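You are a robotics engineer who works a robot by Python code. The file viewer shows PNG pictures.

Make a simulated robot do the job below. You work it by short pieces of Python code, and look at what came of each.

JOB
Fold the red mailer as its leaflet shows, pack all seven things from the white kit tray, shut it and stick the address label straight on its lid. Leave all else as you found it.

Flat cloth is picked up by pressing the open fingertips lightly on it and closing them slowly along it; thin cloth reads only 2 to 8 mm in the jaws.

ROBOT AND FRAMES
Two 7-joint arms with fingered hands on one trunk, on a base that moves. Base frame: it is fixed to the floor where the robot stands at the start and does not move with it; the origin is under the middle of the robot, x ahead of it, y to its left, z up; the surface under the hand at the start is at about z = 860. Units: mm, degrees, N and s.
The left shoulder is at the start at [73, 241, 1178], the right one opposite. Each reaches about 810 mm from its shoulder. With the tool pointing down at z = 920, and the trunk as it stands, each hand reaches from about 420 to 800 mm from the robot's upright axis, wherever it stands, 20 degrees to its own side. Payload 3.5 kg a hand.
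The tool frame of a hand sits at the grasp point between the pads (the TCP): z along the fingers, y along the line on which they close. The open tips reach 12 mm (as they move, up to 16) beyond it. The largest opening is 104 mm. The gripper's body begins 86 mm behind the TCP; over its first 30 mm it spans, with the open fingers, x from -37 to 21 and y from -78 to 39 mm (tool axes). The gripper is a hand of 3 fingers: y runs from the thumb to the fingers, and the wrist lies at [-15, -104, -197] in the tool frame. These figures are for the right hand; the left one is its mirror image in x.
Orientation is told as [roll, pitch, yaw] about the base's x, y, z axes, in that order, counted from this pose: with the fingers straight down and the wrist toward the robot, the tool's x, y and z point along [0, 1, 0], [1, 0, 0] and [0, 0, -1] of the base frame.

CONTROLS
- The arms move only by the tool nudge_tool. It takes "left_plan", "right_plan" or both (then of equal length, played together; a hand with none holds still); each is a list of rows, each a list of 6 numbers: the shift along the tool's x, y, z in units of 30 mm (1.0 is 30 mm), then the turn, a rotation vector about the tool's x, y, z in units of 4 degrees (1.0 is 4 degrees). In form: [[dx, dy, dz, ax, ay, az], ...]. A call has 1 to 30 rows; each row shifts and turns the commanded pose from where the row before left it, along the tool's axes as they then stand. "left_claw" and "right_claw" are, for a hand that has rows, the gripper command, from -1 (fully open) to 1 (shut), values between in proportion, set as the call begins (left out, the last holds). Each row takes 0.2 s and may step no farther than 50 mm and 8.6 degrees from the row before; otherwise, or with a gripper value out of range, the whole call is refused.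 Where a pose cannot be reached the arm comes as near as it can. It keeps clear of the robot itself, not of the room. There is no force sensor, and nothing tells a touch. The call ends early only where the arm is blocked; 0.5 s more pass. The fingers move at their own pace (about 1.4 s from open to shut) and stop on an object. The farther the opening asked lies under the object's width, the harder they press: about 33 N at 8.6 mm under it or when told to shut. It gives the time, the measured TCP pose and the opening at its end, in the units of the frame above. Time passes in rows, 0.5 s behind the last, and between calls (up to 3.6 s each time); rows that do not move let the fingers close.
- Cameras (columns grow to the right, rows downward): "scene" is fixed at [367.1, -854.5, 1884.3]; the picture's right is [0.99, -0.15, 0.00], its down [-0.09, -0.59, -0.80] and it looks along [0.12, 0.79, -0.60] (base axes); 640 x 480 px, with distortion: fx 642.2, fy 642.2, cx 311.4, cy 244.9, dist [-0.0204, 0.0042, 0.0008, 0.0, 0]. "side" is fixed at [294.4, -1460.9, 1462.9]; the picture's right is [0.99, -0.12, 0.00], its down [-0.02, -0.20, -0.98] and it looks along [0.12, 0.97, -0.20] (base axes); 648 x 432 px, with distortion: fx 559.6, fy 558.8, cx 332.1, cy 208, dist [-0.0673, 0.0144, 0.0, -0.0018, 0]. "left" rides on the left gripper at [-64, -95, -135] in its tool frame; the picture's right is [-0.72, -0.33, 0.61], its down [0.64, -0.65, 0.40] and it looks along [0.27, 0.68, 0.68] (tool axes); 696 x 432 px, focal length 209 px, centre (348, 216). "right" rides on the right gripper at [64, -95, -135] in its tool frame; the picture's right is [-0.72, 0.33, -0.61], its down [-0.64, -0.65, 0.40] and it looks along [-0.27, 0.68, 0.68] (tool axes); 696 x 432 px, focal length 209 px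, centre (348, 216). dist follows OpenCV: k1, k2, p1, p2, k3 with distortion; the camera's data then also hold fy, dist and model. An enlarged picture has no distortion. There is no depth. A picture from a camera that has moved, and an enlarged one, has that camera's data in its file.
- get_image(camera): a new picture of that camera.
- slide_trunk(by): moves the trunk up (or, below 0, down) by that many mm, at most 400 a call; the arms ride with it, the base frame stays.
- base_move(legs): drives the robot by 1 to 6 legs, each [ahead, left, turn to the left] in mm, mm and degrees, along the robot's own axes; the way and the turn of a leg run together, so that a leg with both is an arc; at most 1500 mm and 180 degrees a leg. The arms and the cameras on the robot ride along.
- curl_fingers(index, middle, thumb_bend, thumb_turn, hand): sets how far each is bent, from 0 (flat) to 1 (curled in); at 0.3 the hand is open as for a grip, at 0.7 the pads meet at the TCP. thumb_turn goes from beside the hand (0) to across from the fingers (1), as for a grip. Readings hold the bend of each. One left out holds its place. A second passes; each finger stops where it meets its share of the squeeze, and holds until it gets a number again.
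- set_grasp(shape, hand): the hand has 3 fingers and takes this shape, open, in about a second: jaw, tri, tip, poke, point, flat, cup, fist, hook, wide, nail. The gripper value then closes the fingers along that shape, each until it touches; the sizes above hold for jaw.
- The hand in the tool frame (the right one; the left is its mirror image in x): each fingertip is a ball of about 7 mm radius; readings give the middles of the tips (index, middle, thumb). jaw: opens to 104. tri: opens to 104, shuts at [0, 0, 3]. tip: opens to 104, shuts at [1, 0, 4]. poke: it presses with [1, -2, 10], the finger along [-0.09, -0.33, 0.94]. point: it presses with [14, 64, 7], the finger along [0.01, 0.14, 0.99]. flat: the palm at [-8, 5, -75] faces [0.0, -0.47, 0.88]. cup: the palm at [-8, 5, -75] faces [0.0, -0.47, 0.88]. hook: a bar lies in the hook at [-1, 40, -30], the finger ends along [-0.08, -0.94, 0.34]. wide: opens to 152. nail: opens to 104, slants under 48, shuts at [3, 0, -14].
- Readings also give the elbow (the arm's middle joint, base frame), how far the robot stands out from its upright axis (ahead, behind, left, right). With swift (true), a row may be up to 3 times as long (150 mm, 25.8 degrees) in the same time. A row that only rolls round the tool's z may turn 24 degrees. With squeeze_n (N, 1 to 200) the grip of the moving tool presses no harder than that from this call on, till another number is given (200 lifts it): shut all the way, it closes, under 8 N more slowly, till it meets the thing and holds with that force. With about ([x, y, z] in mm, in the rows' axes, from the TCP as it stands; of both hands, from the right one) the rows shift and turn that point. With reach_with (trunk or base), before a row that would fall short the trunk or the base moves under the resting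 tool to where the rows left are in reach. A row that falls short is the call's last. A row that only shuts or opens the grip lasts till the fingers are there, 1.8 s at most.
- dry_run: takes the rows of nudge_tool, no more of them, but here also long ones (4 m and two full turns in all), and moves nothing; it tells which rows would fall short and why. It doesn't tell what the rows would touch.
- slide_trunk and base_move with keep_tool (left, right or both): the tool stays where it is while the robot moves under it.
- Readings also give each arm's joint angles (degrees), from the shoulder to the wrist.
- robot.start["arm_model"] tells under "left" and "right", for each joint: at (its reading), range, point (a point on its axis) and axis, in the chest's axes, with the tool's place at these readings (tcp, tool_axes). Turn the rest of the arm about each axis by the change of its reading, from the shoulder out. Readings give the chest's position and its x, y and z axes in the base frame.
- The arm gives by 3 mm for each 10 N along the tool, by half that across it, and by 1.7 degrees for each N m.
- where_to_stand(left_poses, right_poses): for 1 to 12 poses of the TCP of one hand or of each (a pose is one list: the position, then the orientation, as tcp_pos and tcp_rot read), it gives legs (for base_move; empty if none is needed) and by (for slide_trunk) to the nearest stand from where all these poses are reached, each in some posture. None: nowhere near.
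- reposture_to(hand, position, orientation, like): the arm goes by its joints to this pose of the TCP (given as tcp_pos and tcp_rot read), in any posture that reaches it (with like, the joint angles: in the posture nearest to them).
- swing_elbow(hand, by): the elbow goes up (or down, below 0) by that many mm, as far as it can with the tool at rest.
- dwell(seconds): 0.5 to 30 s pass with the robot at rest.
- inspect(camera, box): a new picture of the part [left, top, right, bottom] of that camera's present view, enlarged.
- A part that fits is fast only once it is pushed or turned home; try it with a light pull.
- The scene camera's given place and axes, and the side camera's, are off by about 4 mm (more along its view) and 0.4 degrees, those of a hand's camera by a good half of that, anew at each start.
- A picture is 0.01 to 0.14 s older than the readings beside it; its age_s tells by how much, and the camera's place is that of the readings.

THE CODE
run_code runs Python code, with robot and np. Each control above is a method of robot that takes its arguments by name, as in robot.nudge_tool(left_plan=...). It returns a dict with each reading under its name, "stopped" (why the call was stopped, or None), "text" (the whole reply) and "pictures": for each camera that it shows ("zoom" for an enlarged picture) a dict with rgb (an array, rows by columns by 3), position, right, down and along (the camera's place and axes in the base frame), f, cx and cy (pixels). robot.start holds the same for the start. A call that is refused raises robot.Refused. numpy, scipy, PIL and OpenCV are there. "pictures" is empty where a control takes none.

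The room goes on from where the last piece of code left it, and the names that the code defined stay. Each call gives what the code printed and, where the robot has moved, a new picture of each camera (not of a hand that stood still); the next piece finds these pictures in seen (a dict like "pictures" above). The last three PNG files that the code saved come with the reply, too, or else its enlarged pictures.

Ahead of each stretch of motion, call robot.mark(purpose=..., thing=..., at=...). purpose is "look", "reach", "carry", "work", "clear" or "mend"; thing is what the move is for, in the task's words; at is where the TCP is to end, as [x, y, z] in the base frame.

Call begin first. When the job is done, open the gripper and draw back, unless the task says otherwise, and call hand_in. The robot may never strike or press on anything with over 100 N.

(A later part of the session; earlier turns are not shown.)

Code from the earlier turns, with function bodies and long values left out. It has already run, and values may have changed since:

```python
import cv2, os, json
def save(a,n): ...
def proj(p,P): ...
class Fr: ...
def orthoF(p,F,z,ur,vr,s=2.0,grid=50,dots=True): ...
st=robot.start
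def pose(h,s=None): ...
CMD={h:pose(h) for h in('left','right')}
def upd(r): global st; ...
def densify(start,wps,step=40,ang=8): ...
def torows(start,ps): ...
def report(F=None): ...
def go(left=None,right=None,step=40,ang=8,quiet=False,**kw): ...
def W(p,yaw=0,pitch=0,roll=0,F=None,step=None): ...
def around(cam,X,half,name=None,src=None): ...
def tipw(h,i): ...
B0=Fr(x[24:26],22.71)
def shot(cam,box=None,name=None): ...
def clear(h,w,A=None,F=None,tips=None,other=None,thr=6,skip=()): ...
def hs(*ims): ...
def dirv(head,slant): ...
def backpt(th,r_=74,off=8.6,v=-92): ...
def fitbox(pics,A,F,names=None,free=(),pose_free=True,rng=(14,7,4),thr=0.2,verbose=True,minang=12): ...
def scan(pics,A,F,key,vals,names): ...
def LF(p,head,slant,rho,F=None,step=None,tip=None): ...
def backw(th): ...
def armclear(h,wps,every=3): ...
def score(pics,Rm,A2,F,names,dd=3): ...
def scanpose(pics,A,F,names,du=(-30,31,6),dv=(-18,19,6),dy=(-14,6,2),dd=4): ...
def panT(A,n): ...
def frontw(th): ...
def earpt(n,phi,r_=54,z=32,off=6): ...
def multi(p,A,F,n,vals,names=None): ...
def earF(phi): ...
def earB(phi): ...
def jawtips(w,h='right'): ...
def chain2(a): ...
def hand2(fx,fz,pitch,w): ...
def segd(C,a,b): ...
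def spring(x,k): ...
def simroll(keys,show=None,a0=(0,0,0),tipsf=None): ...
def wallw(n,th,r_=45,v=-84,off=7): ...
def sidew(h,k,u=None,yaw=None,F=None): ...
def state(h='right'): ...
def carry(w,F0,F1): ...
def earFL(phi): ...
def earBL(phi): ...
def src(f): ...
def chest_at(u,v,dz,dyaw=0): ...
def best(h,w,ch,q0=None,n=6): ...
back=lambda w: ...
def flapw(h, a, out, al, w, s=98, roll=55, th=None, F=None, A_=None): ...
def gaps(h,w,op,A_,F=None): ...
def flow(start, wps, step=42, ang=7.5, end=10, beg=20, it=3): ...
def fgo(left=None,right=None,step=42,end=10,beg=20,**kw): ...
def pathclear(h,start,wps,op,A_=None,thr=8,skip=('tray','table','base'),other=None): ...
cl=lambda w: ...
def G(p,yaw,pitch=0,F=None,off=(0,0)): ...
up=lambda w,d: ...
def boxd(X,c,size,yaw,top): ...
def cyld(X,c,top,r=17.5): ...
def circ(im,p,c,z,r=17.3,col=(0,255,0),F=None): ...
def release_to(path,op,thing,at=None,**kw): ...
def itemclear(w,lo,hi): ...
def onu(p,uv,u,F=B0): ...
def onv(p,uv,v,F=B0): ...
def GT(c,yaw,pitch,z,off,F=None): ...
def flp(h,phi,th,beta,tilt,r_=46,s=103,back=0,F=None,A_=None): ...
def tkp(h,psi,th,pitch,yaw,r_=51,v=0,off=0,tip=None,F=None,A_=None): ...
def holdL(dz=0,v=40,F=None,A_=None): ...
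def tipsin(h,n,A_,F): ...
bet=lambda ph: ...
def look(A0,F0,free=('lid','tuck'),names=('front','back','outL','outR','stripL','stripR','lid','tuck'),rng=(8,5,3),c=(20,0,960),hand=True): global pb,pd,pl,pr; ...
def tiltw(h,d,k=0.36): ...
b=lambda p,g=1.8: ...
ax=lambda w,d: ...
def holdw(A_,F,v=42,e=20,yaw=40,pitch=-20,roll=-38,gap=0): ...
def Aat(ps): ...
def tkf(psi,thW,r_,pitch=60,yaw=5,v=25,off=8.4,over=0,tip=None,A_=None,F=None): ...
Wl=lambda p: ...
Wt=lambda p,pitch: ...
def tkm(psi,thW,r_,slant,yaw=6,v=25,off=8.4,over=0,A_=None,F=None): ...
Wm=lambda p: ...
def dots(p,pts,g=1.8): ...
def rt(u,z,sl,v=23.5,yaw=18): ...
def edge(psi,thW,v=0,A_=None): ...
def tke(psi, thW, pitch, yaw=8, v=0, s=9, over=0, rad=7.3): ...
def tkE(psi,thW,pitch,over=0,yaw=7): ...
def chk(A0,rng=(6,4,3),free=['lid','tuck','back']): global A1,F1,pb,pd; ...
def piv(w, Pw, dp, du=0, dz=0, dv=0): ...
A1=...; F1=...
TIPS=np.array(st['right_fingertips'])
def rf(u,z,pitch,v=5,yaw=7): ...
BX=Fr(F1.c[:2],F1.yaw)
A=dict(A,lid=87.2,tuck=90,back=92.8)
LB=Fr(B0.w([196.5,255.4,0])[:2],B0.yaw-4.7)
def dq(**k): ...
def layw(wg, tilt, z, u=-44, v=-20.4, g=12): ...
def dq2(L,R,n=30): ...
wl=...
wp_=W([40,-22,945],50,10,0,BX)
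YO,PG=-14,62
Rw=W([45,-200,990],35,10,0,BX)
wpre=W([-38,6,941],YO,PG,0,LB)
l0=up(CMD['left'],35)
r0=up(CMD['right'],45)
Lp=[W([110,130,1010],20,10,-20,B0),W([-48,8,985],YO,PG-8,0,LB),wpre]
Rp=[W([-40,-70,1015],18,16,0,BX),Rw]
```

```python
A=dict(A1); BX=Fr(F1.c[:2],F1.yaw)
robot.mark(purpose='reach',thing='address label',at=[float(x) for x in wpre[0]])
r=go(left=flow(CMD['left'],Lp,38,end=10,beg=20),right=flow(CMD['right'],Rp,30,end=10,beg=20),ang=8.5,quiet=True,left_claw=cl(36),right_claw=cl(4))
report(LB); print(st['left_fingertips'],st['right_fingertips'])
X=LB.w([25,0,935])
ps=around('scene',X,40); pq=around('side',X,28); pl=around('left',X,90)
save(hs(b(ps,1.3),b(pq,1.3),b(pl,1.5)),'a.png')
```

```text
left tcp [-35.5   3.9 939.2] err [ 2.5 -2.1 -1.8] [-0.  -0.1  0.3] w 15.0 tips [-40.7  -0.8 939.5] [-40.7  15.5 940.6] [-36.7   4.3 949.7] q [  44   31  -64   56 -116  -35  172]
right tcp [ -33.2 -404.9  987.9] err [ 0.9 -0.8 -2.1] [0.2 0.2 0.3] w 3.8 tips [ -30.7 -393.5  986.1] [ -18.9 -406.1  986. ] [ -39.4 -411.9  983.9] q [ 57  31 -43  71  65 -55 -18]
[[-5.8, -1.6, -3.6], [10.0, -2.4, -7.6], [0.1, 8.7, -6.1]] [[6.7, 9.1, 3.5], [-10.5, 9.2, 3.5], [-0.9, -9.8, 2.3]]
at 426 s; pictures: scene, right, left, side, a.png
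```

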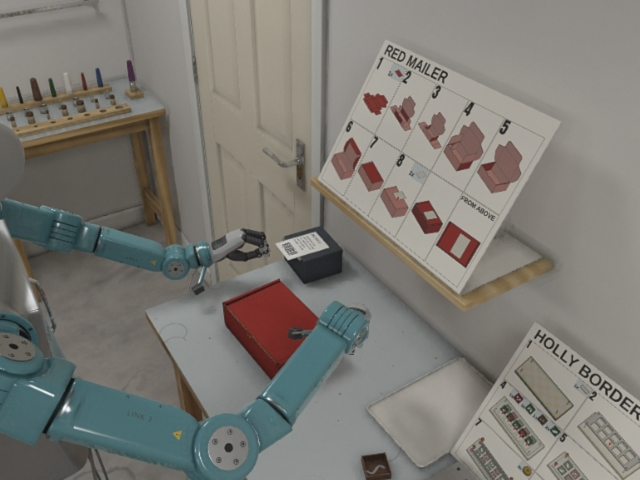

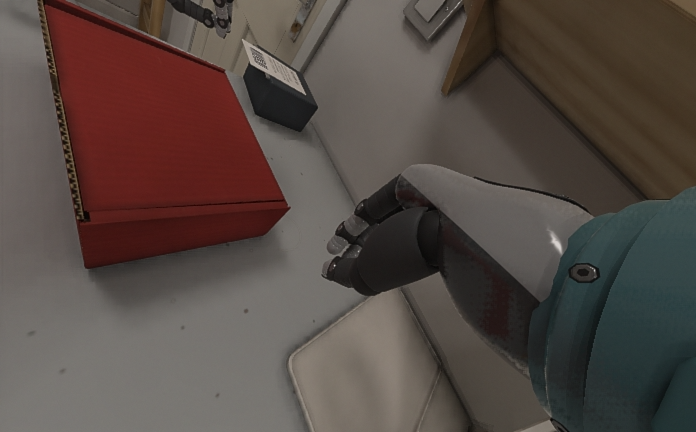

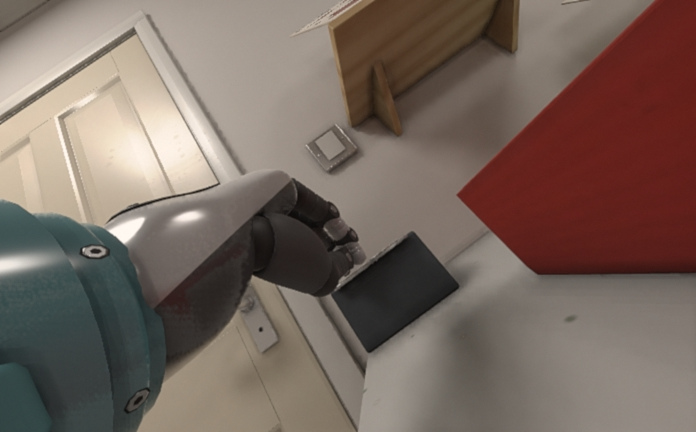

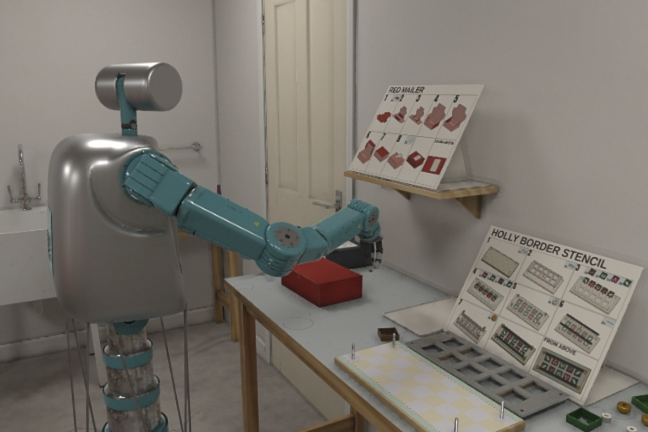

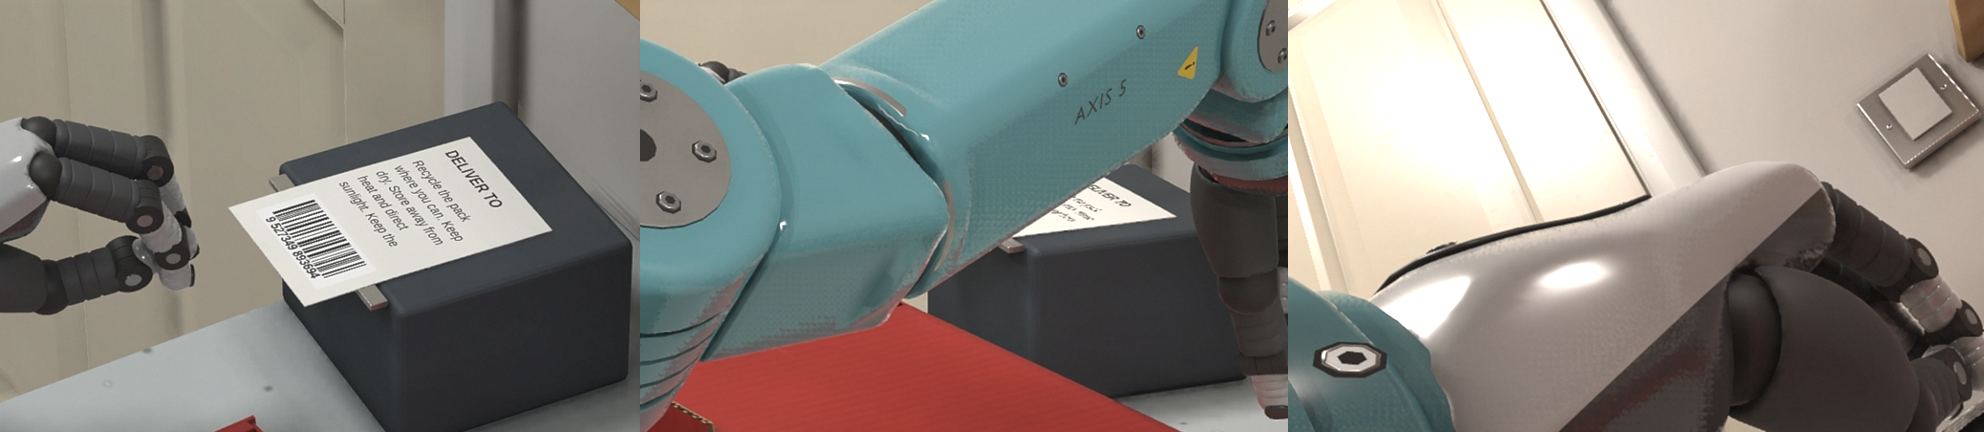

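```python
robot.mark(purpose='mend',thing='address label',at=[float(x) for x in CMD['left'][0]])
r=go(left=[CMD['left']],left_claw=cl(80),quiet=True)
report(LB); print(st['left_fingertips'],st.get('left_bend'))
```

```text
left tcp [-35.6   3.9 938.9] err [ 2.4 -2.1 -2.1] [0.  0.  0.3] w 15.8 tips [-40.3  -0.5 940. ] [-40.   14.7 943.2] [-36.3   6.  949. ] q [  44   31  -64   57 -116  -35  172]
right tcp [ -33.1 -405.   987.8] err [ 0.9 -0.9 -2.2] [0.2 0.2 0.3] w 3.8 tips [ -30.6 -393.6  986. ] [ -18.8 -406.1  985.9] [ -39.3 -411.9  983.8] q [ 57  31 -43  71  65 -55 -18]
[[-5.4, -0.7, -3.7], [9.4, 0.6, -8.1], [1.8, 8.3, -5.8]] [0.74, 0.75, 0.79, 1.0]
at 431 s; pictures: scene, side
```

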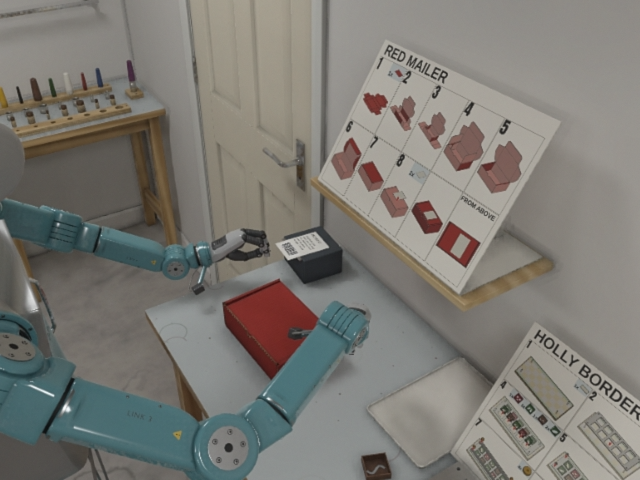

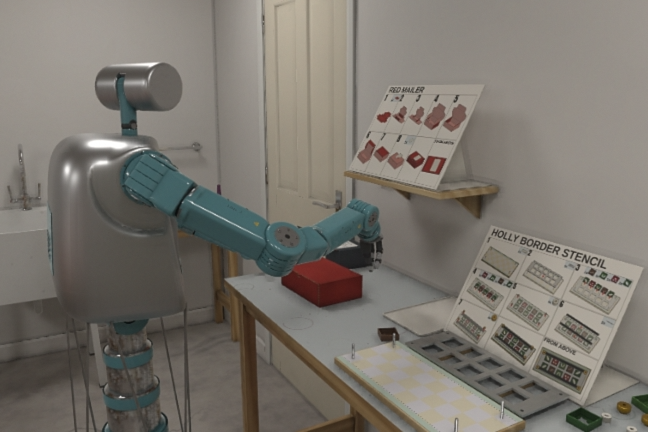

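```python
X=pose('left')[0]+pose('left')[1]@np.array([0,0,-12.])
ps=around('scene',X,20); pl=shot('left',[280,185,420,300]); pr=around('right',X,25)
save(hs(b(ps,1.4),b(pl,1.5),b(pr,1.6)),'a.png')
print(r['text'][:1200])
```

```text
t: 431.3
left_tcp_pos: [458.7, 405.1, 938.9]
left_tcp_rot: [0.0, -62.0, 4.3]
left_grip_width: 15.8
left_shape: jaw
left_bend: [0.74, 0.75, 0.79, 1.0]
left_fingertips: [[-5.4, -0.7, -3.7], [9.4, 0.6, -8.1], [1.8, 8.3, -5.8]]
left_joint angles: [43.5, 31.2, -64.3, 56.6, -115.8, -35.3, 172.4]
left_elbow: [-6.9, 382.9, 1077.2]
right_tcp_pos: [587.5, 17.0, 987.8]
right_tcp_rot: [0.3, -10.0, 60.8]
right_grip_width: 3.8
right_shape: jaw
right_bend: [0.69, 0.68, 0.69, 1.0]
right_fingertips: [[6.7, 9.1, 3.5], [-10.5, 9.2, 3.5], [-0.9, -9.8, 2.3]]
right_joint angles: [56.9, 30.9, -43.1, 70.8, 65.0, -54.8, -17.9]
right_elbow: [324.7, -292.3, 1133.5]
left joints allow a turn about the tool's z of: [130.0, -290.0]
trunk travel left (down, up): [-375.0, 379.0]
robot x, y, heading: [-72.5, -52.4, 23.0]
stands out: [683.0, 240.0, 446.0, 454.0]
chest position: [-49.7, -41.0, 1280.8]
chest axes: [[0.9189, 0.3872, -0.0755], [-0.3884, 0.9215, 0.0], [0.0695, 0.0293, 0.9971]]
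at 434 s; pictures: none, as the robot has not moved
```

View a.png

```text
The path a.png is not an absolute path, it should start with `/`. Maybe you meant /a.png?
```

```python
import os; print(os.getcwd())
X=pose('left')[0]+pose('left')[1]@np.array([0,0,-12.])
ps=around('scene',X,20); pl=shot('left',[280,185,420,300]); pr=around('right',X,25)
save(hs(b(ps,1.4),b(pl,1.5),b(pr,1.6)),'c.png')
```

```text
/workdir/runs/start0
at 436 s; pictures: none, as the robot has not moved
```

View /workdir/runs/start0/c.png

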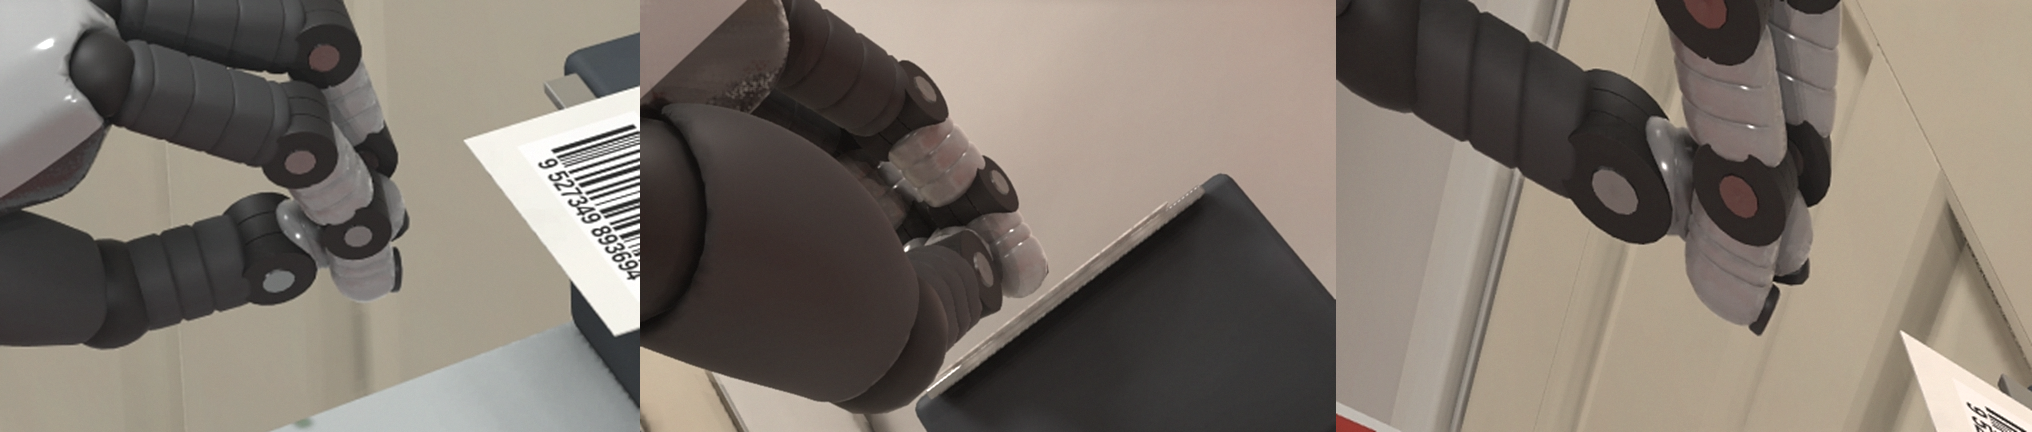

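```python
r=upd(robot.curl_fingers(index=0.45,hand='left'))
print(st['left_fingertips'],st.get('left_bend'),st['left_grip_width'],r['stopped'])
```

```text
[[-4.9, -1.6, -3.6], [9.4, 0.6, -8.1], [1.6, 7.9, -6.9]] [0.75, 0.75, 0.79, 1.0] 0.0 None
at 439 s; pictures: scene, left, side
```

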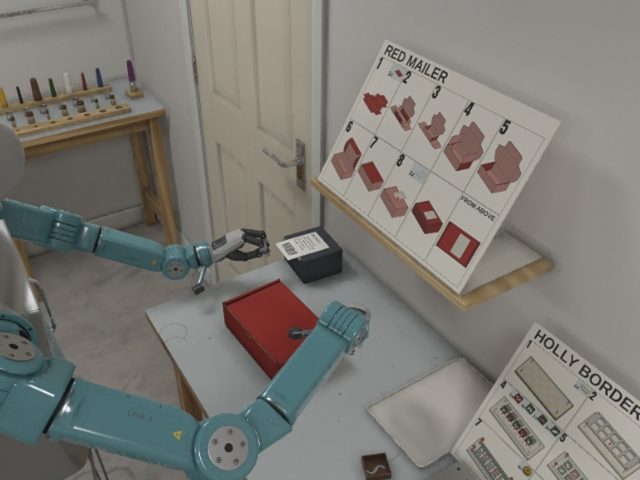

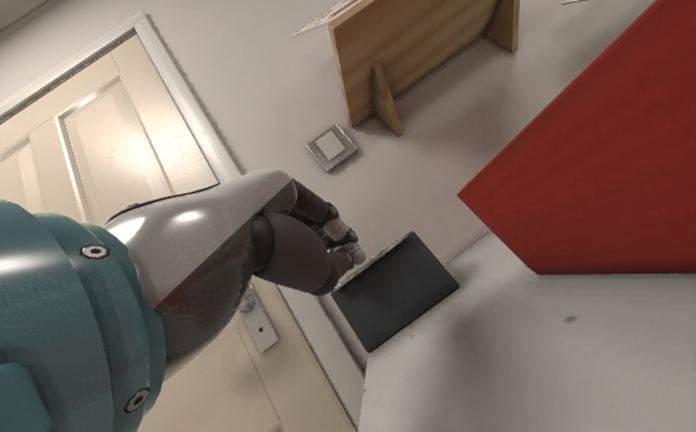

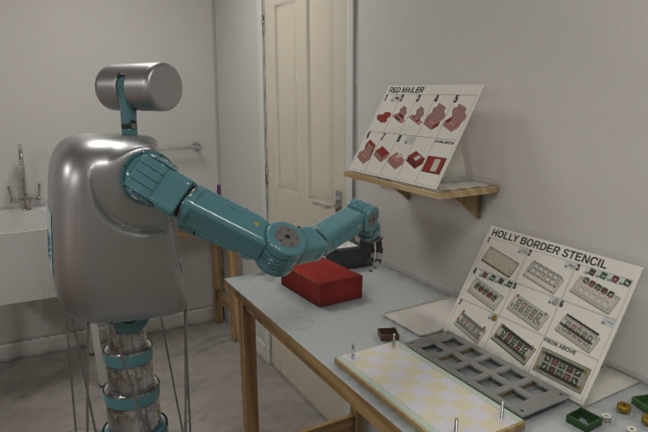

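```python
r=upd(robot.curl_fingers(thumb_bend=1.0,hand='left'))
print(st['left_fingertips'],st.get('left_bend'),st['left_grip_width'],r['stopped'])
```

```text
[[-7.2, 36.5, 3.9], [10.6, 40.9, 3.9], [-9.2, 31.5, -21.4]] [0.47, 0.44, 0.95, 0.96] 11.3 None
at 441 s; pictures: scene, left, side
```

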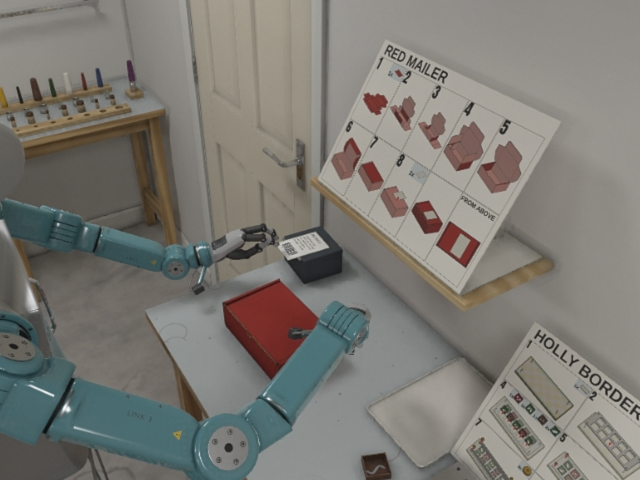

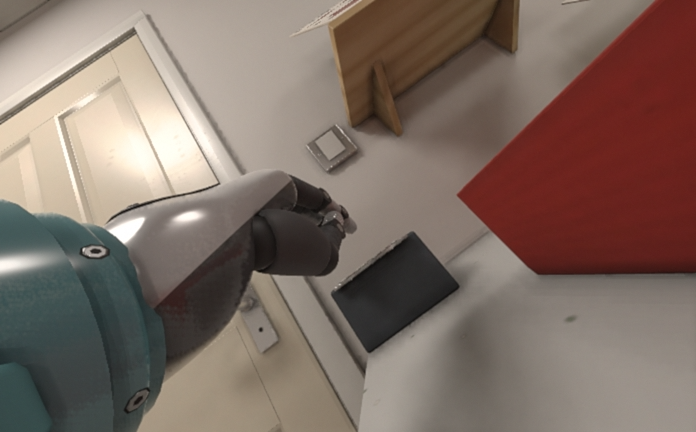

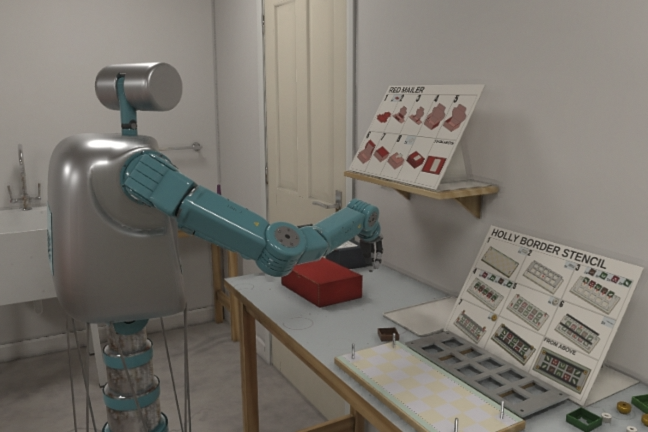

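```python
r=go(left=[CMD['left']],left_claw=cl(56),quiet=True)
report(LB); print(st['left_fingertips'],st.get('left_bend'),st.get('left_shape'))
X=LB.w([40,0,935])
ps=around('scene',X,36); pl=shot('left',[290,190,470,302]); pr=around('right',X,45)
save(hs(b(ps,1.2),b(pl,1.6),b(pr,1.5)),'c.png')
```

```text
left tcp [-35.5   3.8 938.9] err [ 2.5 -2.2 -2.1] [0.  0.  0.3] w 55.0 tips [-17.5  -6.3 967.7] [-12.9   9.8 968. ] [-48.9   7.2 905.3] q [  44   31  -64   57 -116  -35  172]
right tcp [ -33.1 -405.   987.8] err [ 0.9 -0.9 -2.2] [0.2 0.2 0.3] w 3.8 tips [ -30.6 -393.6  986. ] [ -18.8 -406.1  985.9] [ -39.3 -411.9  983.8] q [ 57  31 -43  71  65 -55 -18]
[[-5.5, 34.8, 4.0], [11.2, 35.3, 4.5], [0.1, -36.1, 3.6]] [0.49, 0.48, 0.5, 1.0] jaw
at 442 s; pictures: scene, left, side
```

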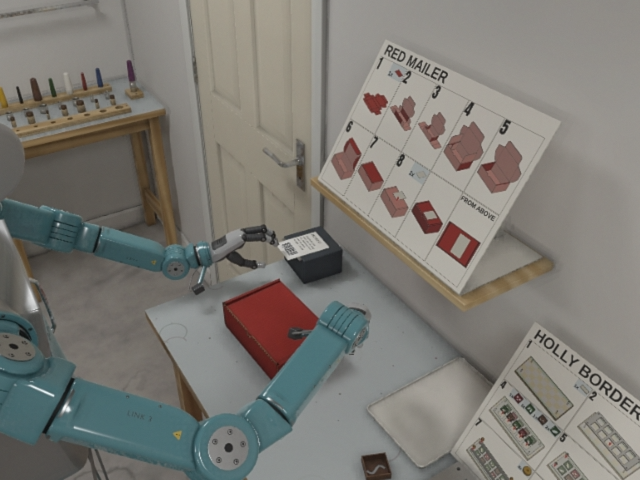

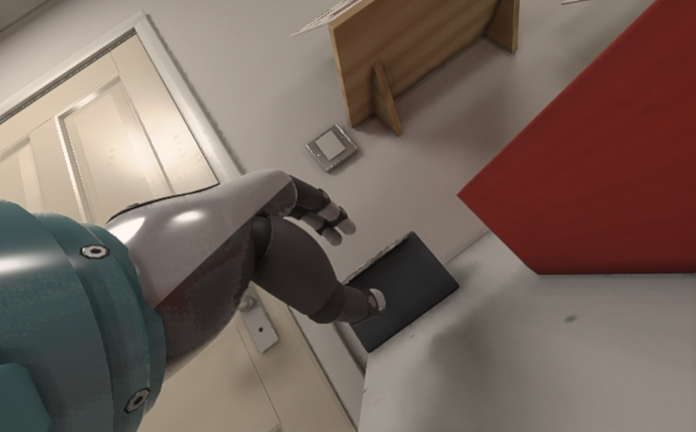

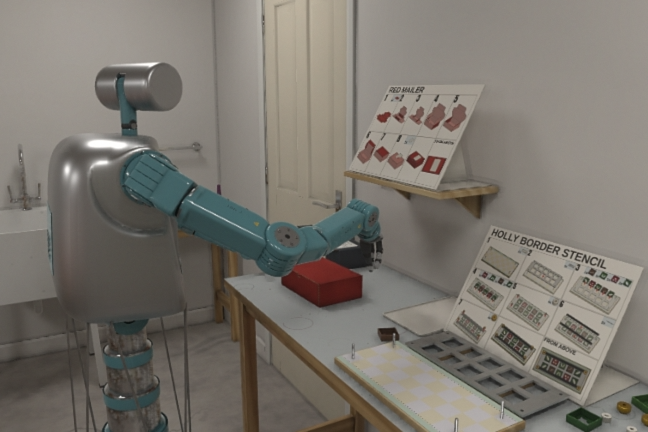

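```python
LC=np.array([[0,38,935.5],[0,-38,935.5],[113.5,-38,935.5],[113.5,38,935.5]])
def ov(p,Pw,g=1.3,col=(0,255,0),im=None):
    im=np.ascontiguousarray(b(p,g)).astype(np.uint8) if im is None else im
    cv2.polylines(im,[np.round(proj(p,Pw)*16).astype(np.int32)],True,col,1,cv2.LINE_AA,4); return im
save(hs(*[ov(p,LB.w(LC)) for p in (ps,pl,pr)]),'d.png')
o=orthoF(ps,LB,935.5,(-30,160),(-80,80),3,10); save(o,'e.png')
wg=W([12,0,935.3],YO,PG,0,LB); wl=layw(wg,22,975)
print(dq(left=[wg,W([-40,0,1000],YO,PG,0,LB),up(wl,50),wl,up(wl,-18)]))
```

```text
left hand would fall short: row 1, 2 (row 1: joint 7 at its end (1 is at the shoulder); short by 9.0 mm and 0.0 degrees; another posture of the arm re
at 442 s; pictures: scene, side, e.png
```

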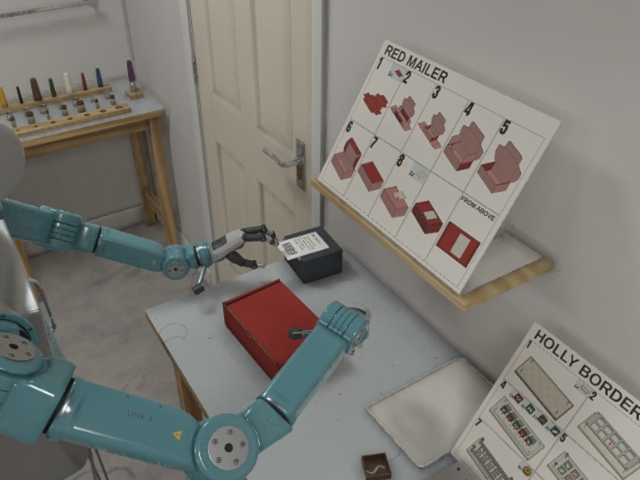

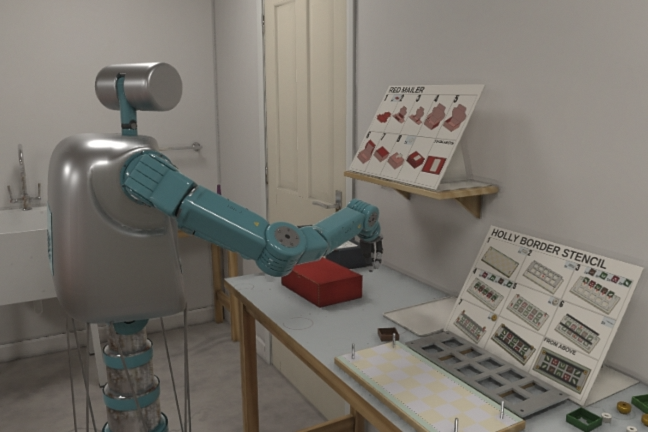

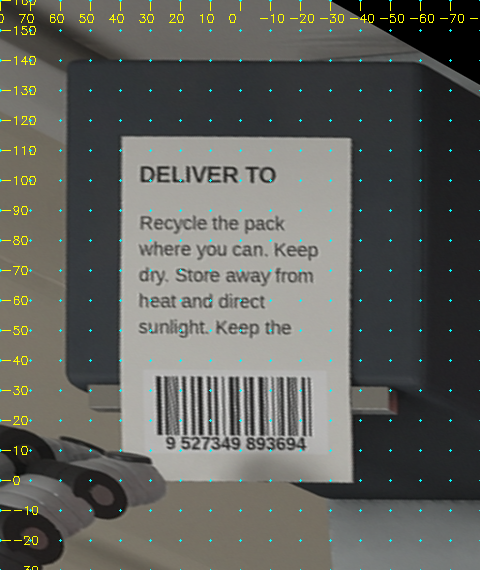

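```python
for yo in (-14,-9,-5):
  for pit in (50,55,62):
    wg=W([7,1,936.5],yo,pit,0,LB); wl=layw(wg,22,975)
    print(yo,pit,'|',dq(left=[wg])[:100],'|',dq(left=[wg,W([-40,0,1000],yo,pit,0,LB),up(wl,50),wl,up(wl,-18)])[:130], '|',clear('left',wg,A,BX,tips=jawtips(0,'left'),thr=14,skip=('disp',)))
```

```text
-14 50 | every row is in reach | every row is in reach | 
-14 55 | left hand would fall short: row 2 (row 2: joint 7 at its end (1 is at the shoulder); short by 15.0 m | left hand would fall short: row 2 (row 2: joint 7 at its end (1 is at the shoulder); short by 15.0 mm and 2.0 degrees; another pos | 
-14 62 | left hand would fall short: row 1, 2 (row 1: joint 7 at its end (1 is at the shoulder); short by 7.0 | left hand would fall short: row 1, 2 (row 1: joint 7 at its end (1 is at the shoulder); short by 7.0 mm and 0.0 degrees; another p | 
-9 50 | every row is in reach | every row is in reach | 
-9 55 | every row is in reach | every row is in reach | 
-9 62 | every row is in reach | every row is in reach | 
-5 50 | every row is in reach | every row is in reach | 
-5 55 | every row is in reach | every row is in reach | 
-5 62 | every row is in reach | every row is in reach |
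at 442 s; pictures: scene, side
```

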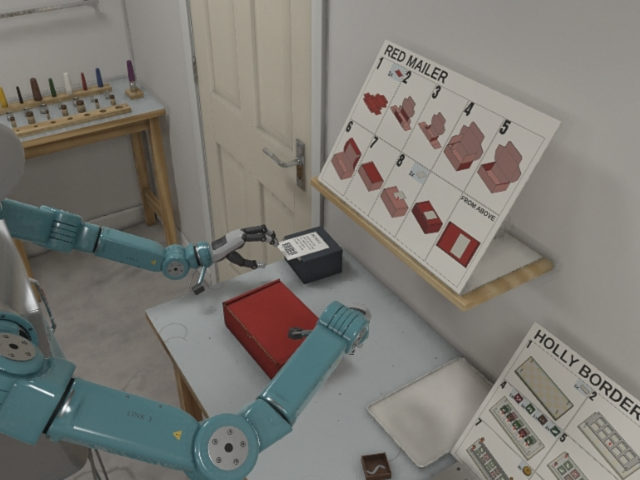

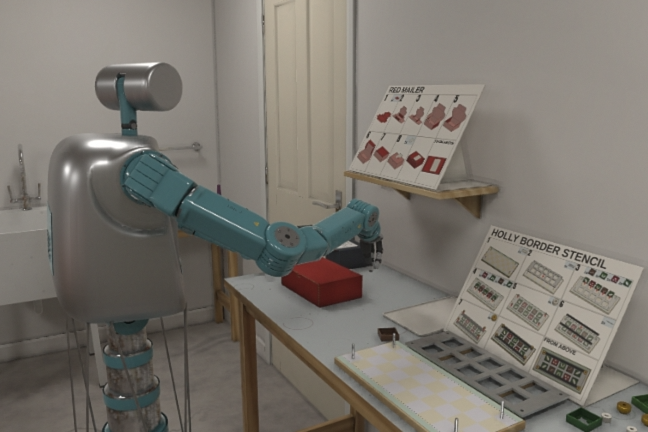

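```python
YO,PG=-5,62
wg=W([6.5,1.5,937],YO,PG,0,LB)
robot.mark(purpose='reach',thing='address label',at=[float(x) for x in wg[0]])
r=go(left=flow(CMD['left'],[W([-12,2.5,938],YO,PG,0,LB),wg],12,end=6,beg=12),ang=8.5,left_claw=cl(16),quiet=True)
report(LB); print(st['left_fingertips'])
X=LB.w([15,0,935])
ps=around('scene',X,24); pl=shot('left',[300,200,430,281]); pr=around('right',X,25)
def dd(p,g):
    im=ov(p,LB.w(LC),g)
    for i in range(3):
        P=tipw('left',i); uv=proj(p,P); rr=7*p['f']/((P-p['position'])@p['along']); cv2.circle(im,(int(uv[0]),int(uv[1])),int(rr),(255,255,0),1)
    return im
save(hs(dd(ps,1.2),dd(pl,1.7)),'a.png'); save(hs(dd(pr,1.6),b(pl,1.7)),'b.png')
```

```text
left tcp [  7.    0.5 936.3] err [ 0.5 -1.  -0.7] [-0.2  0.   0. ] w 13.1 tips [ 12.7  -6.2 942.2] [ 16.    9.8 945.1] [  4.6  -0.6 929.8] q [  47   20  -60   42 -112  -36  166]
right tcp [ -33.2 -404.9  987.9] err [ 0.9 -0.8 -2.1] [0.2 0.2 0.3] w 3.8 tips [ -30.7 -393.5  986.1] [ -18.9 -406.1  986. ] [ -39.4 -411.9  983.9] q [ 57  31 -43  71  65 -55 -18]
[[-6.2, 8.1, 2.8], [10.0, 11.7, 3.1], [-1.3, -6.8, 1.1]]
at 443 s; pictures: scene, left, side, a.png, b.png
```

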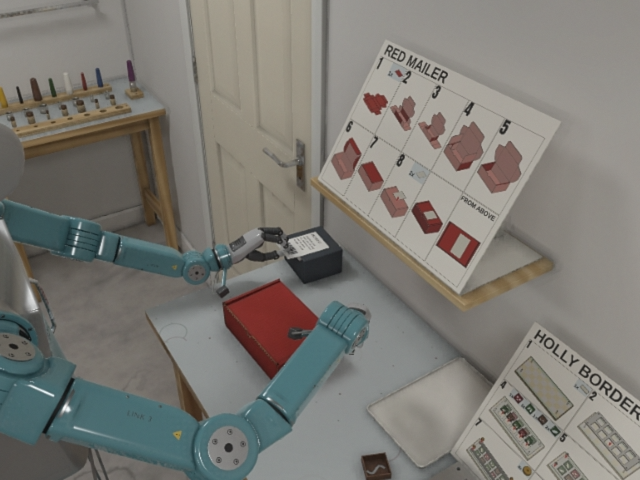

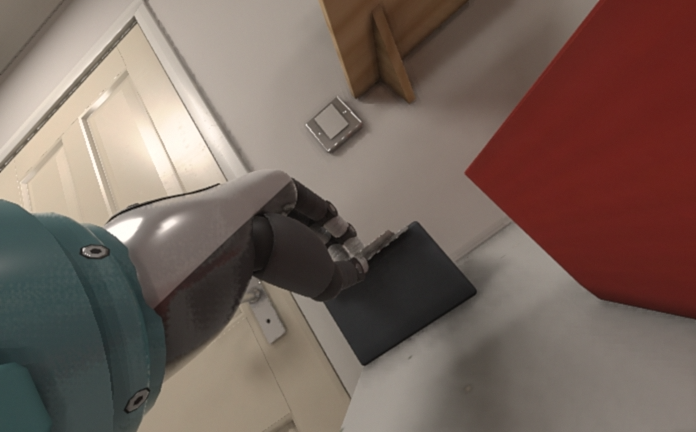

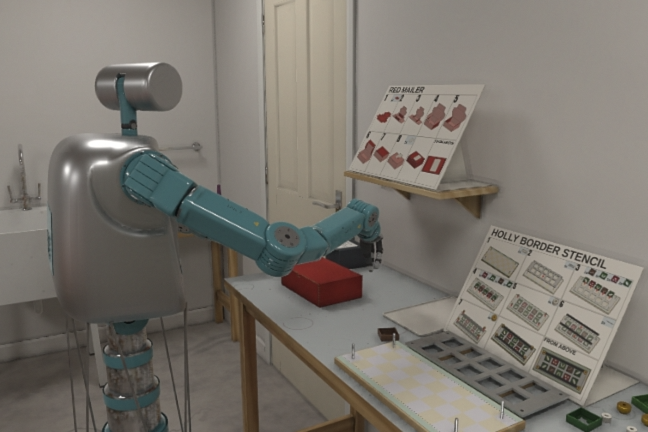

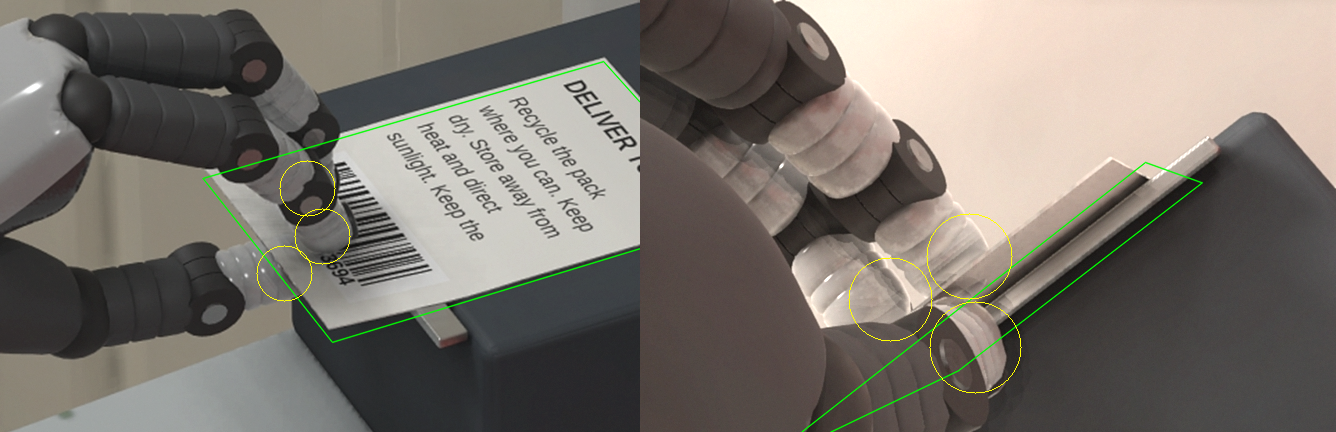

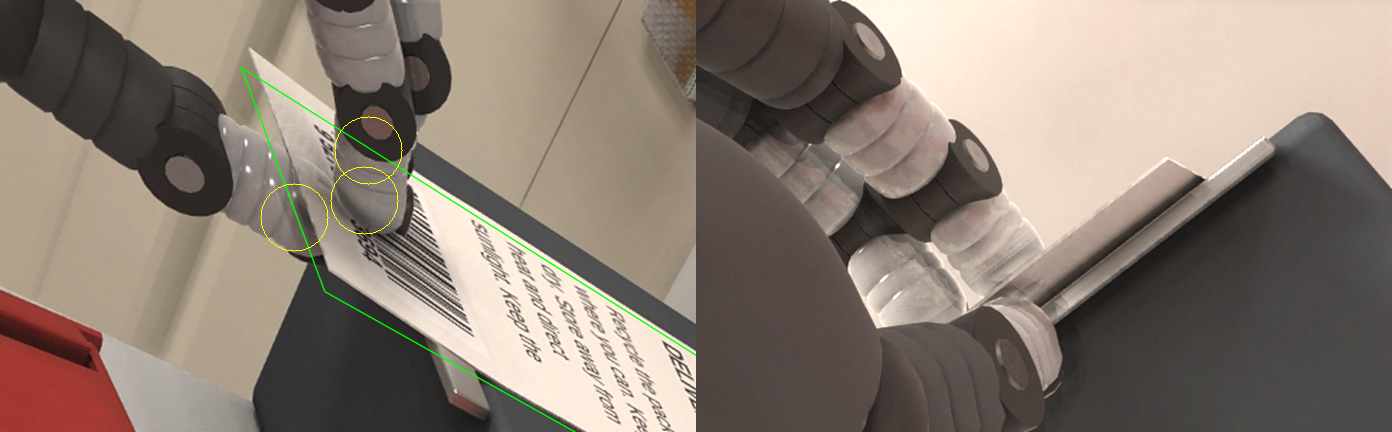

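```python
ps=around('scene',X,24); pl=shot('left',[300,200,430,281]); pr=around('right',X,25)
save(hs(dd(ps,1.2),dd(pl,1.7)),'a.png'); save(hs(dd(pr,1.6),b(pl,1.7)),'b.png')
```

```text
at 443 s; pictures: a.png, b.png
```

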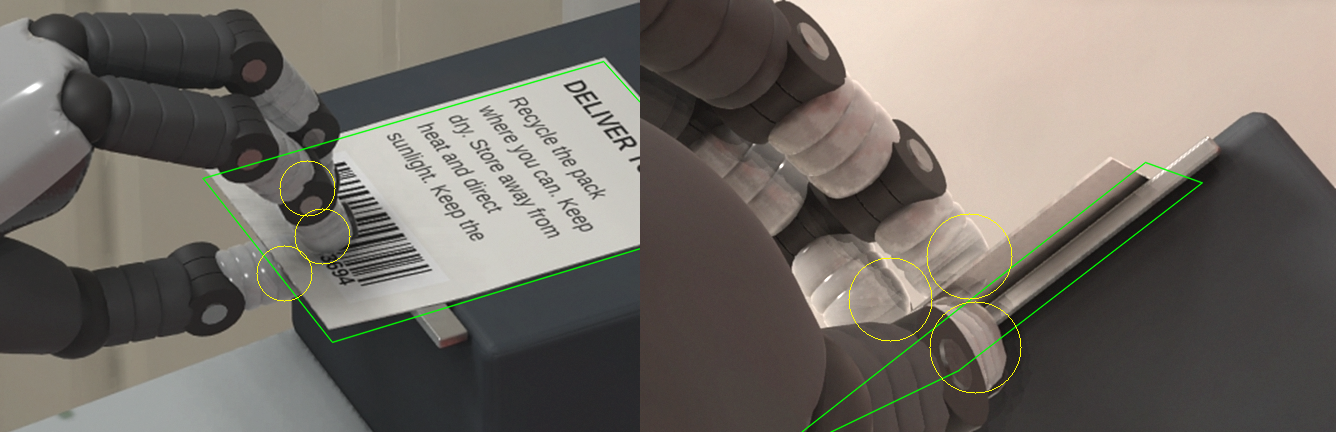

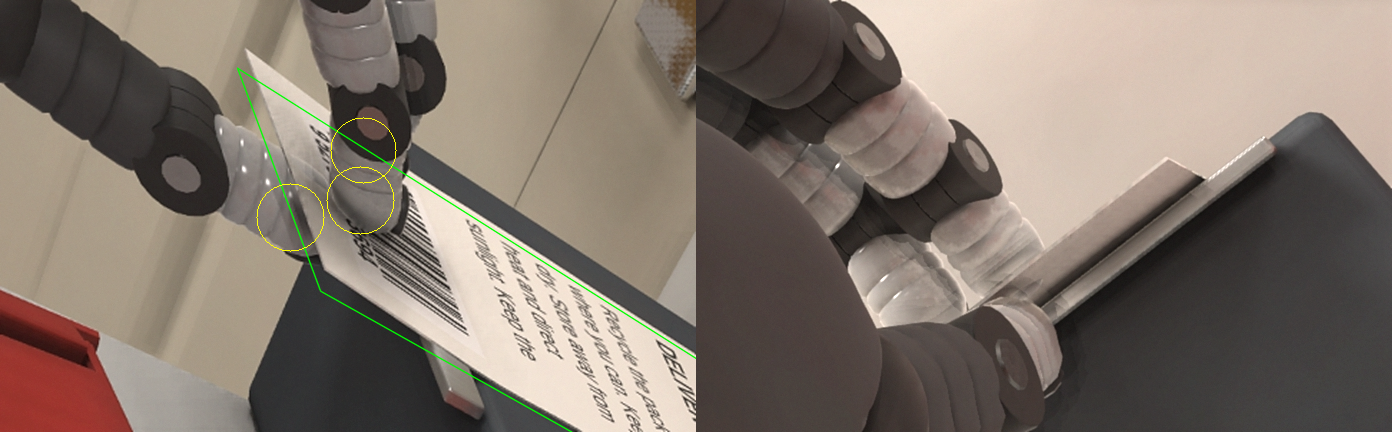

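```python
robot.mark(purpose='reach',thing='address label',at=[float(x) for x in CMD['left'][0]])
r=go(left=[CMD['left']],left_claw=1.0,squeeze_n=10,quiet=True)
report(LB); print(st['left_fingertips'])
ps=around('scene',X,24); pl=shot('left',[300,200,430,281]); pr=around('right',X,25)
save(hs(dd(ps,1.2),dd(pl,1.7)),'a.png'); save(hs(dd(pr,1.6),b(pl,1.7)),'b.png')
```

```text
left tcp [  7.3   1.2 937.5] err [ 0.8 -0.3  0.5] [-0.2 -0.2 -0.2] w 1.9 tips [ 13.   -5.5 943.4] [ 16.3  11.6 944.3] [  7.8   1.  934.5] q [  47   20  -60   42 -112  -36  166]
right tcp [ -33.2 -405.   987.8] err [ 0.8 -0.9 -2.2] [0.2 0.2 0.3] w 3.8 tips [ -30.7 -393.6  986. ] [ -19.  -406.2  985.9] [ -39.4 -412.   983.8] q [ 57  31 -43  71  65 -55 -18]
[[-6.2, 8.1, 2.8], [11.1, 9.8, 3.9], [-0.2, -2.4, 1.8]]
at 444 s; pictures: scene, left, side, a.png, b.png
```

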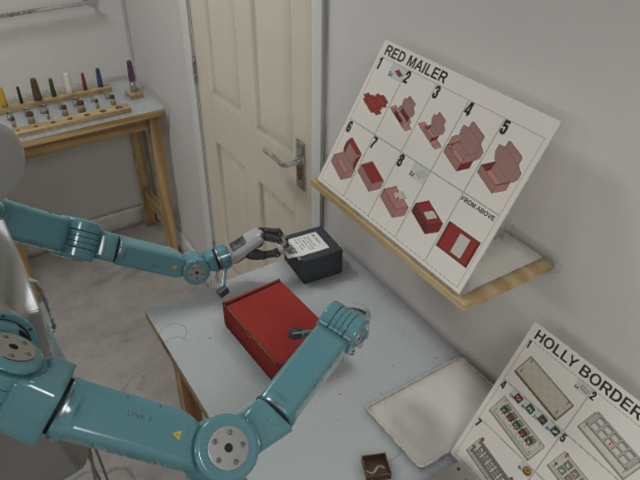

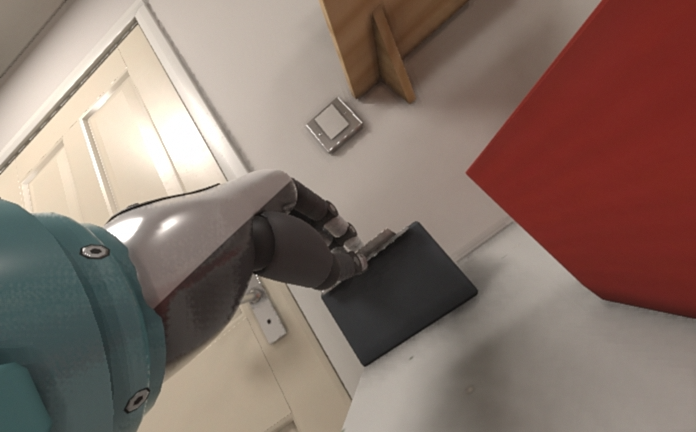

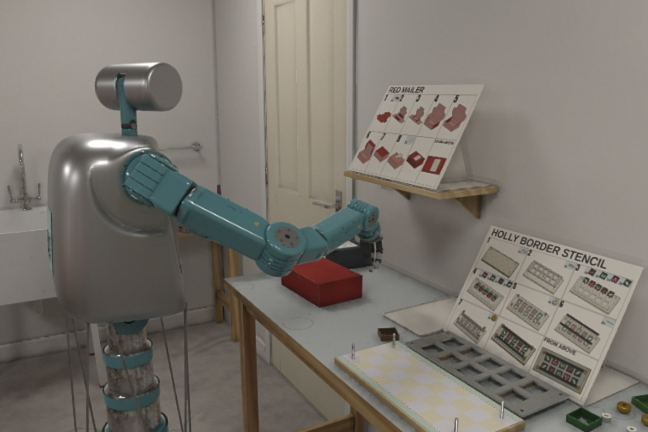

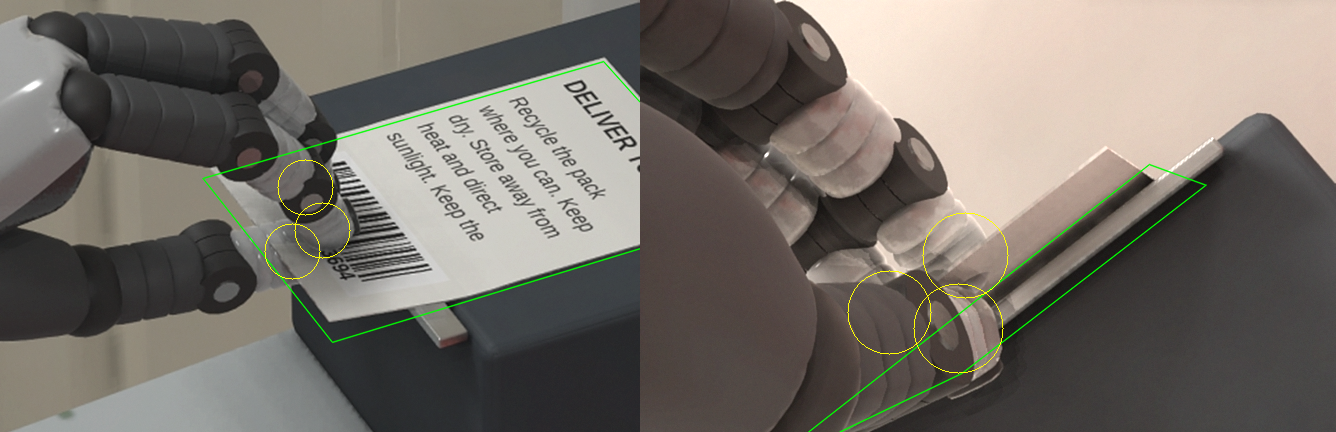

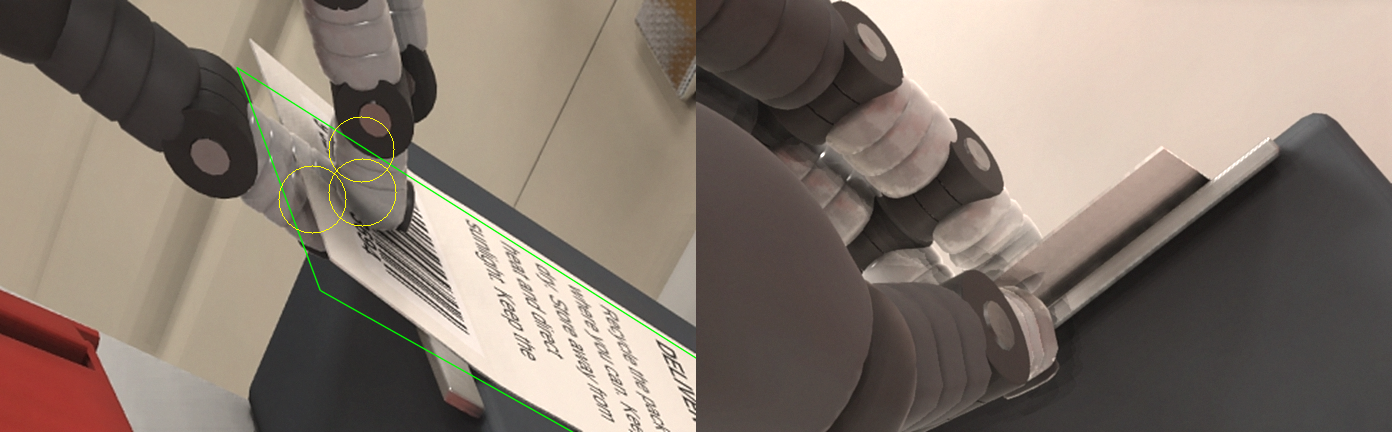

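```python
w=(CMD['left'][0]+LB.R@np.array([-2,0,30.]),CMD['left'][1])
robot.mark(purpose='work',thing='address label',at=[float(x) for x in w[0]])
r=go(left=[w],step=5,quiet=True)
report(LB); print(st['left_fingertips'])
X=LB.w([45,0,950])
ps=around('scene',X,36); pl=shot('left',[290,190,470,302]); pr=around('right',X,36)
save(hs(dd(ps,1.2),dd(pl,1.7)),'a.png'); save(dd(pr,1.6),'b.png')
```

```text
left tcp [  5.5   1.2 966.7] err [ 1.  -0.3 -0.3] [-0.1  0.  -0.1] w 1.4 tips [ 11.2  -5.5 972.5] [ 11.8  11.5 970.8] [  6.    0.5 964. ] q [  44   24  -54   54 -106  -30  155]
right tcp [ -33.2 -405.   987.8] err [ 0.8 -0.9 -2.2] [0.2 0.2 0.3] w 3.8 tips [ -30.7 -393.6  986. ] [ -19.  -406.2  985.9] [ -39.4 -412.   983.8] q [ 57  31 -43  71  65 -55 -18]
[[-6.2, 8.1, 2.8], [10.8, 6.1, 2.8], [-0.6, -2.1, 1.8]]
at 446 s; pictures: scene, left, side, a.png, b.png
```

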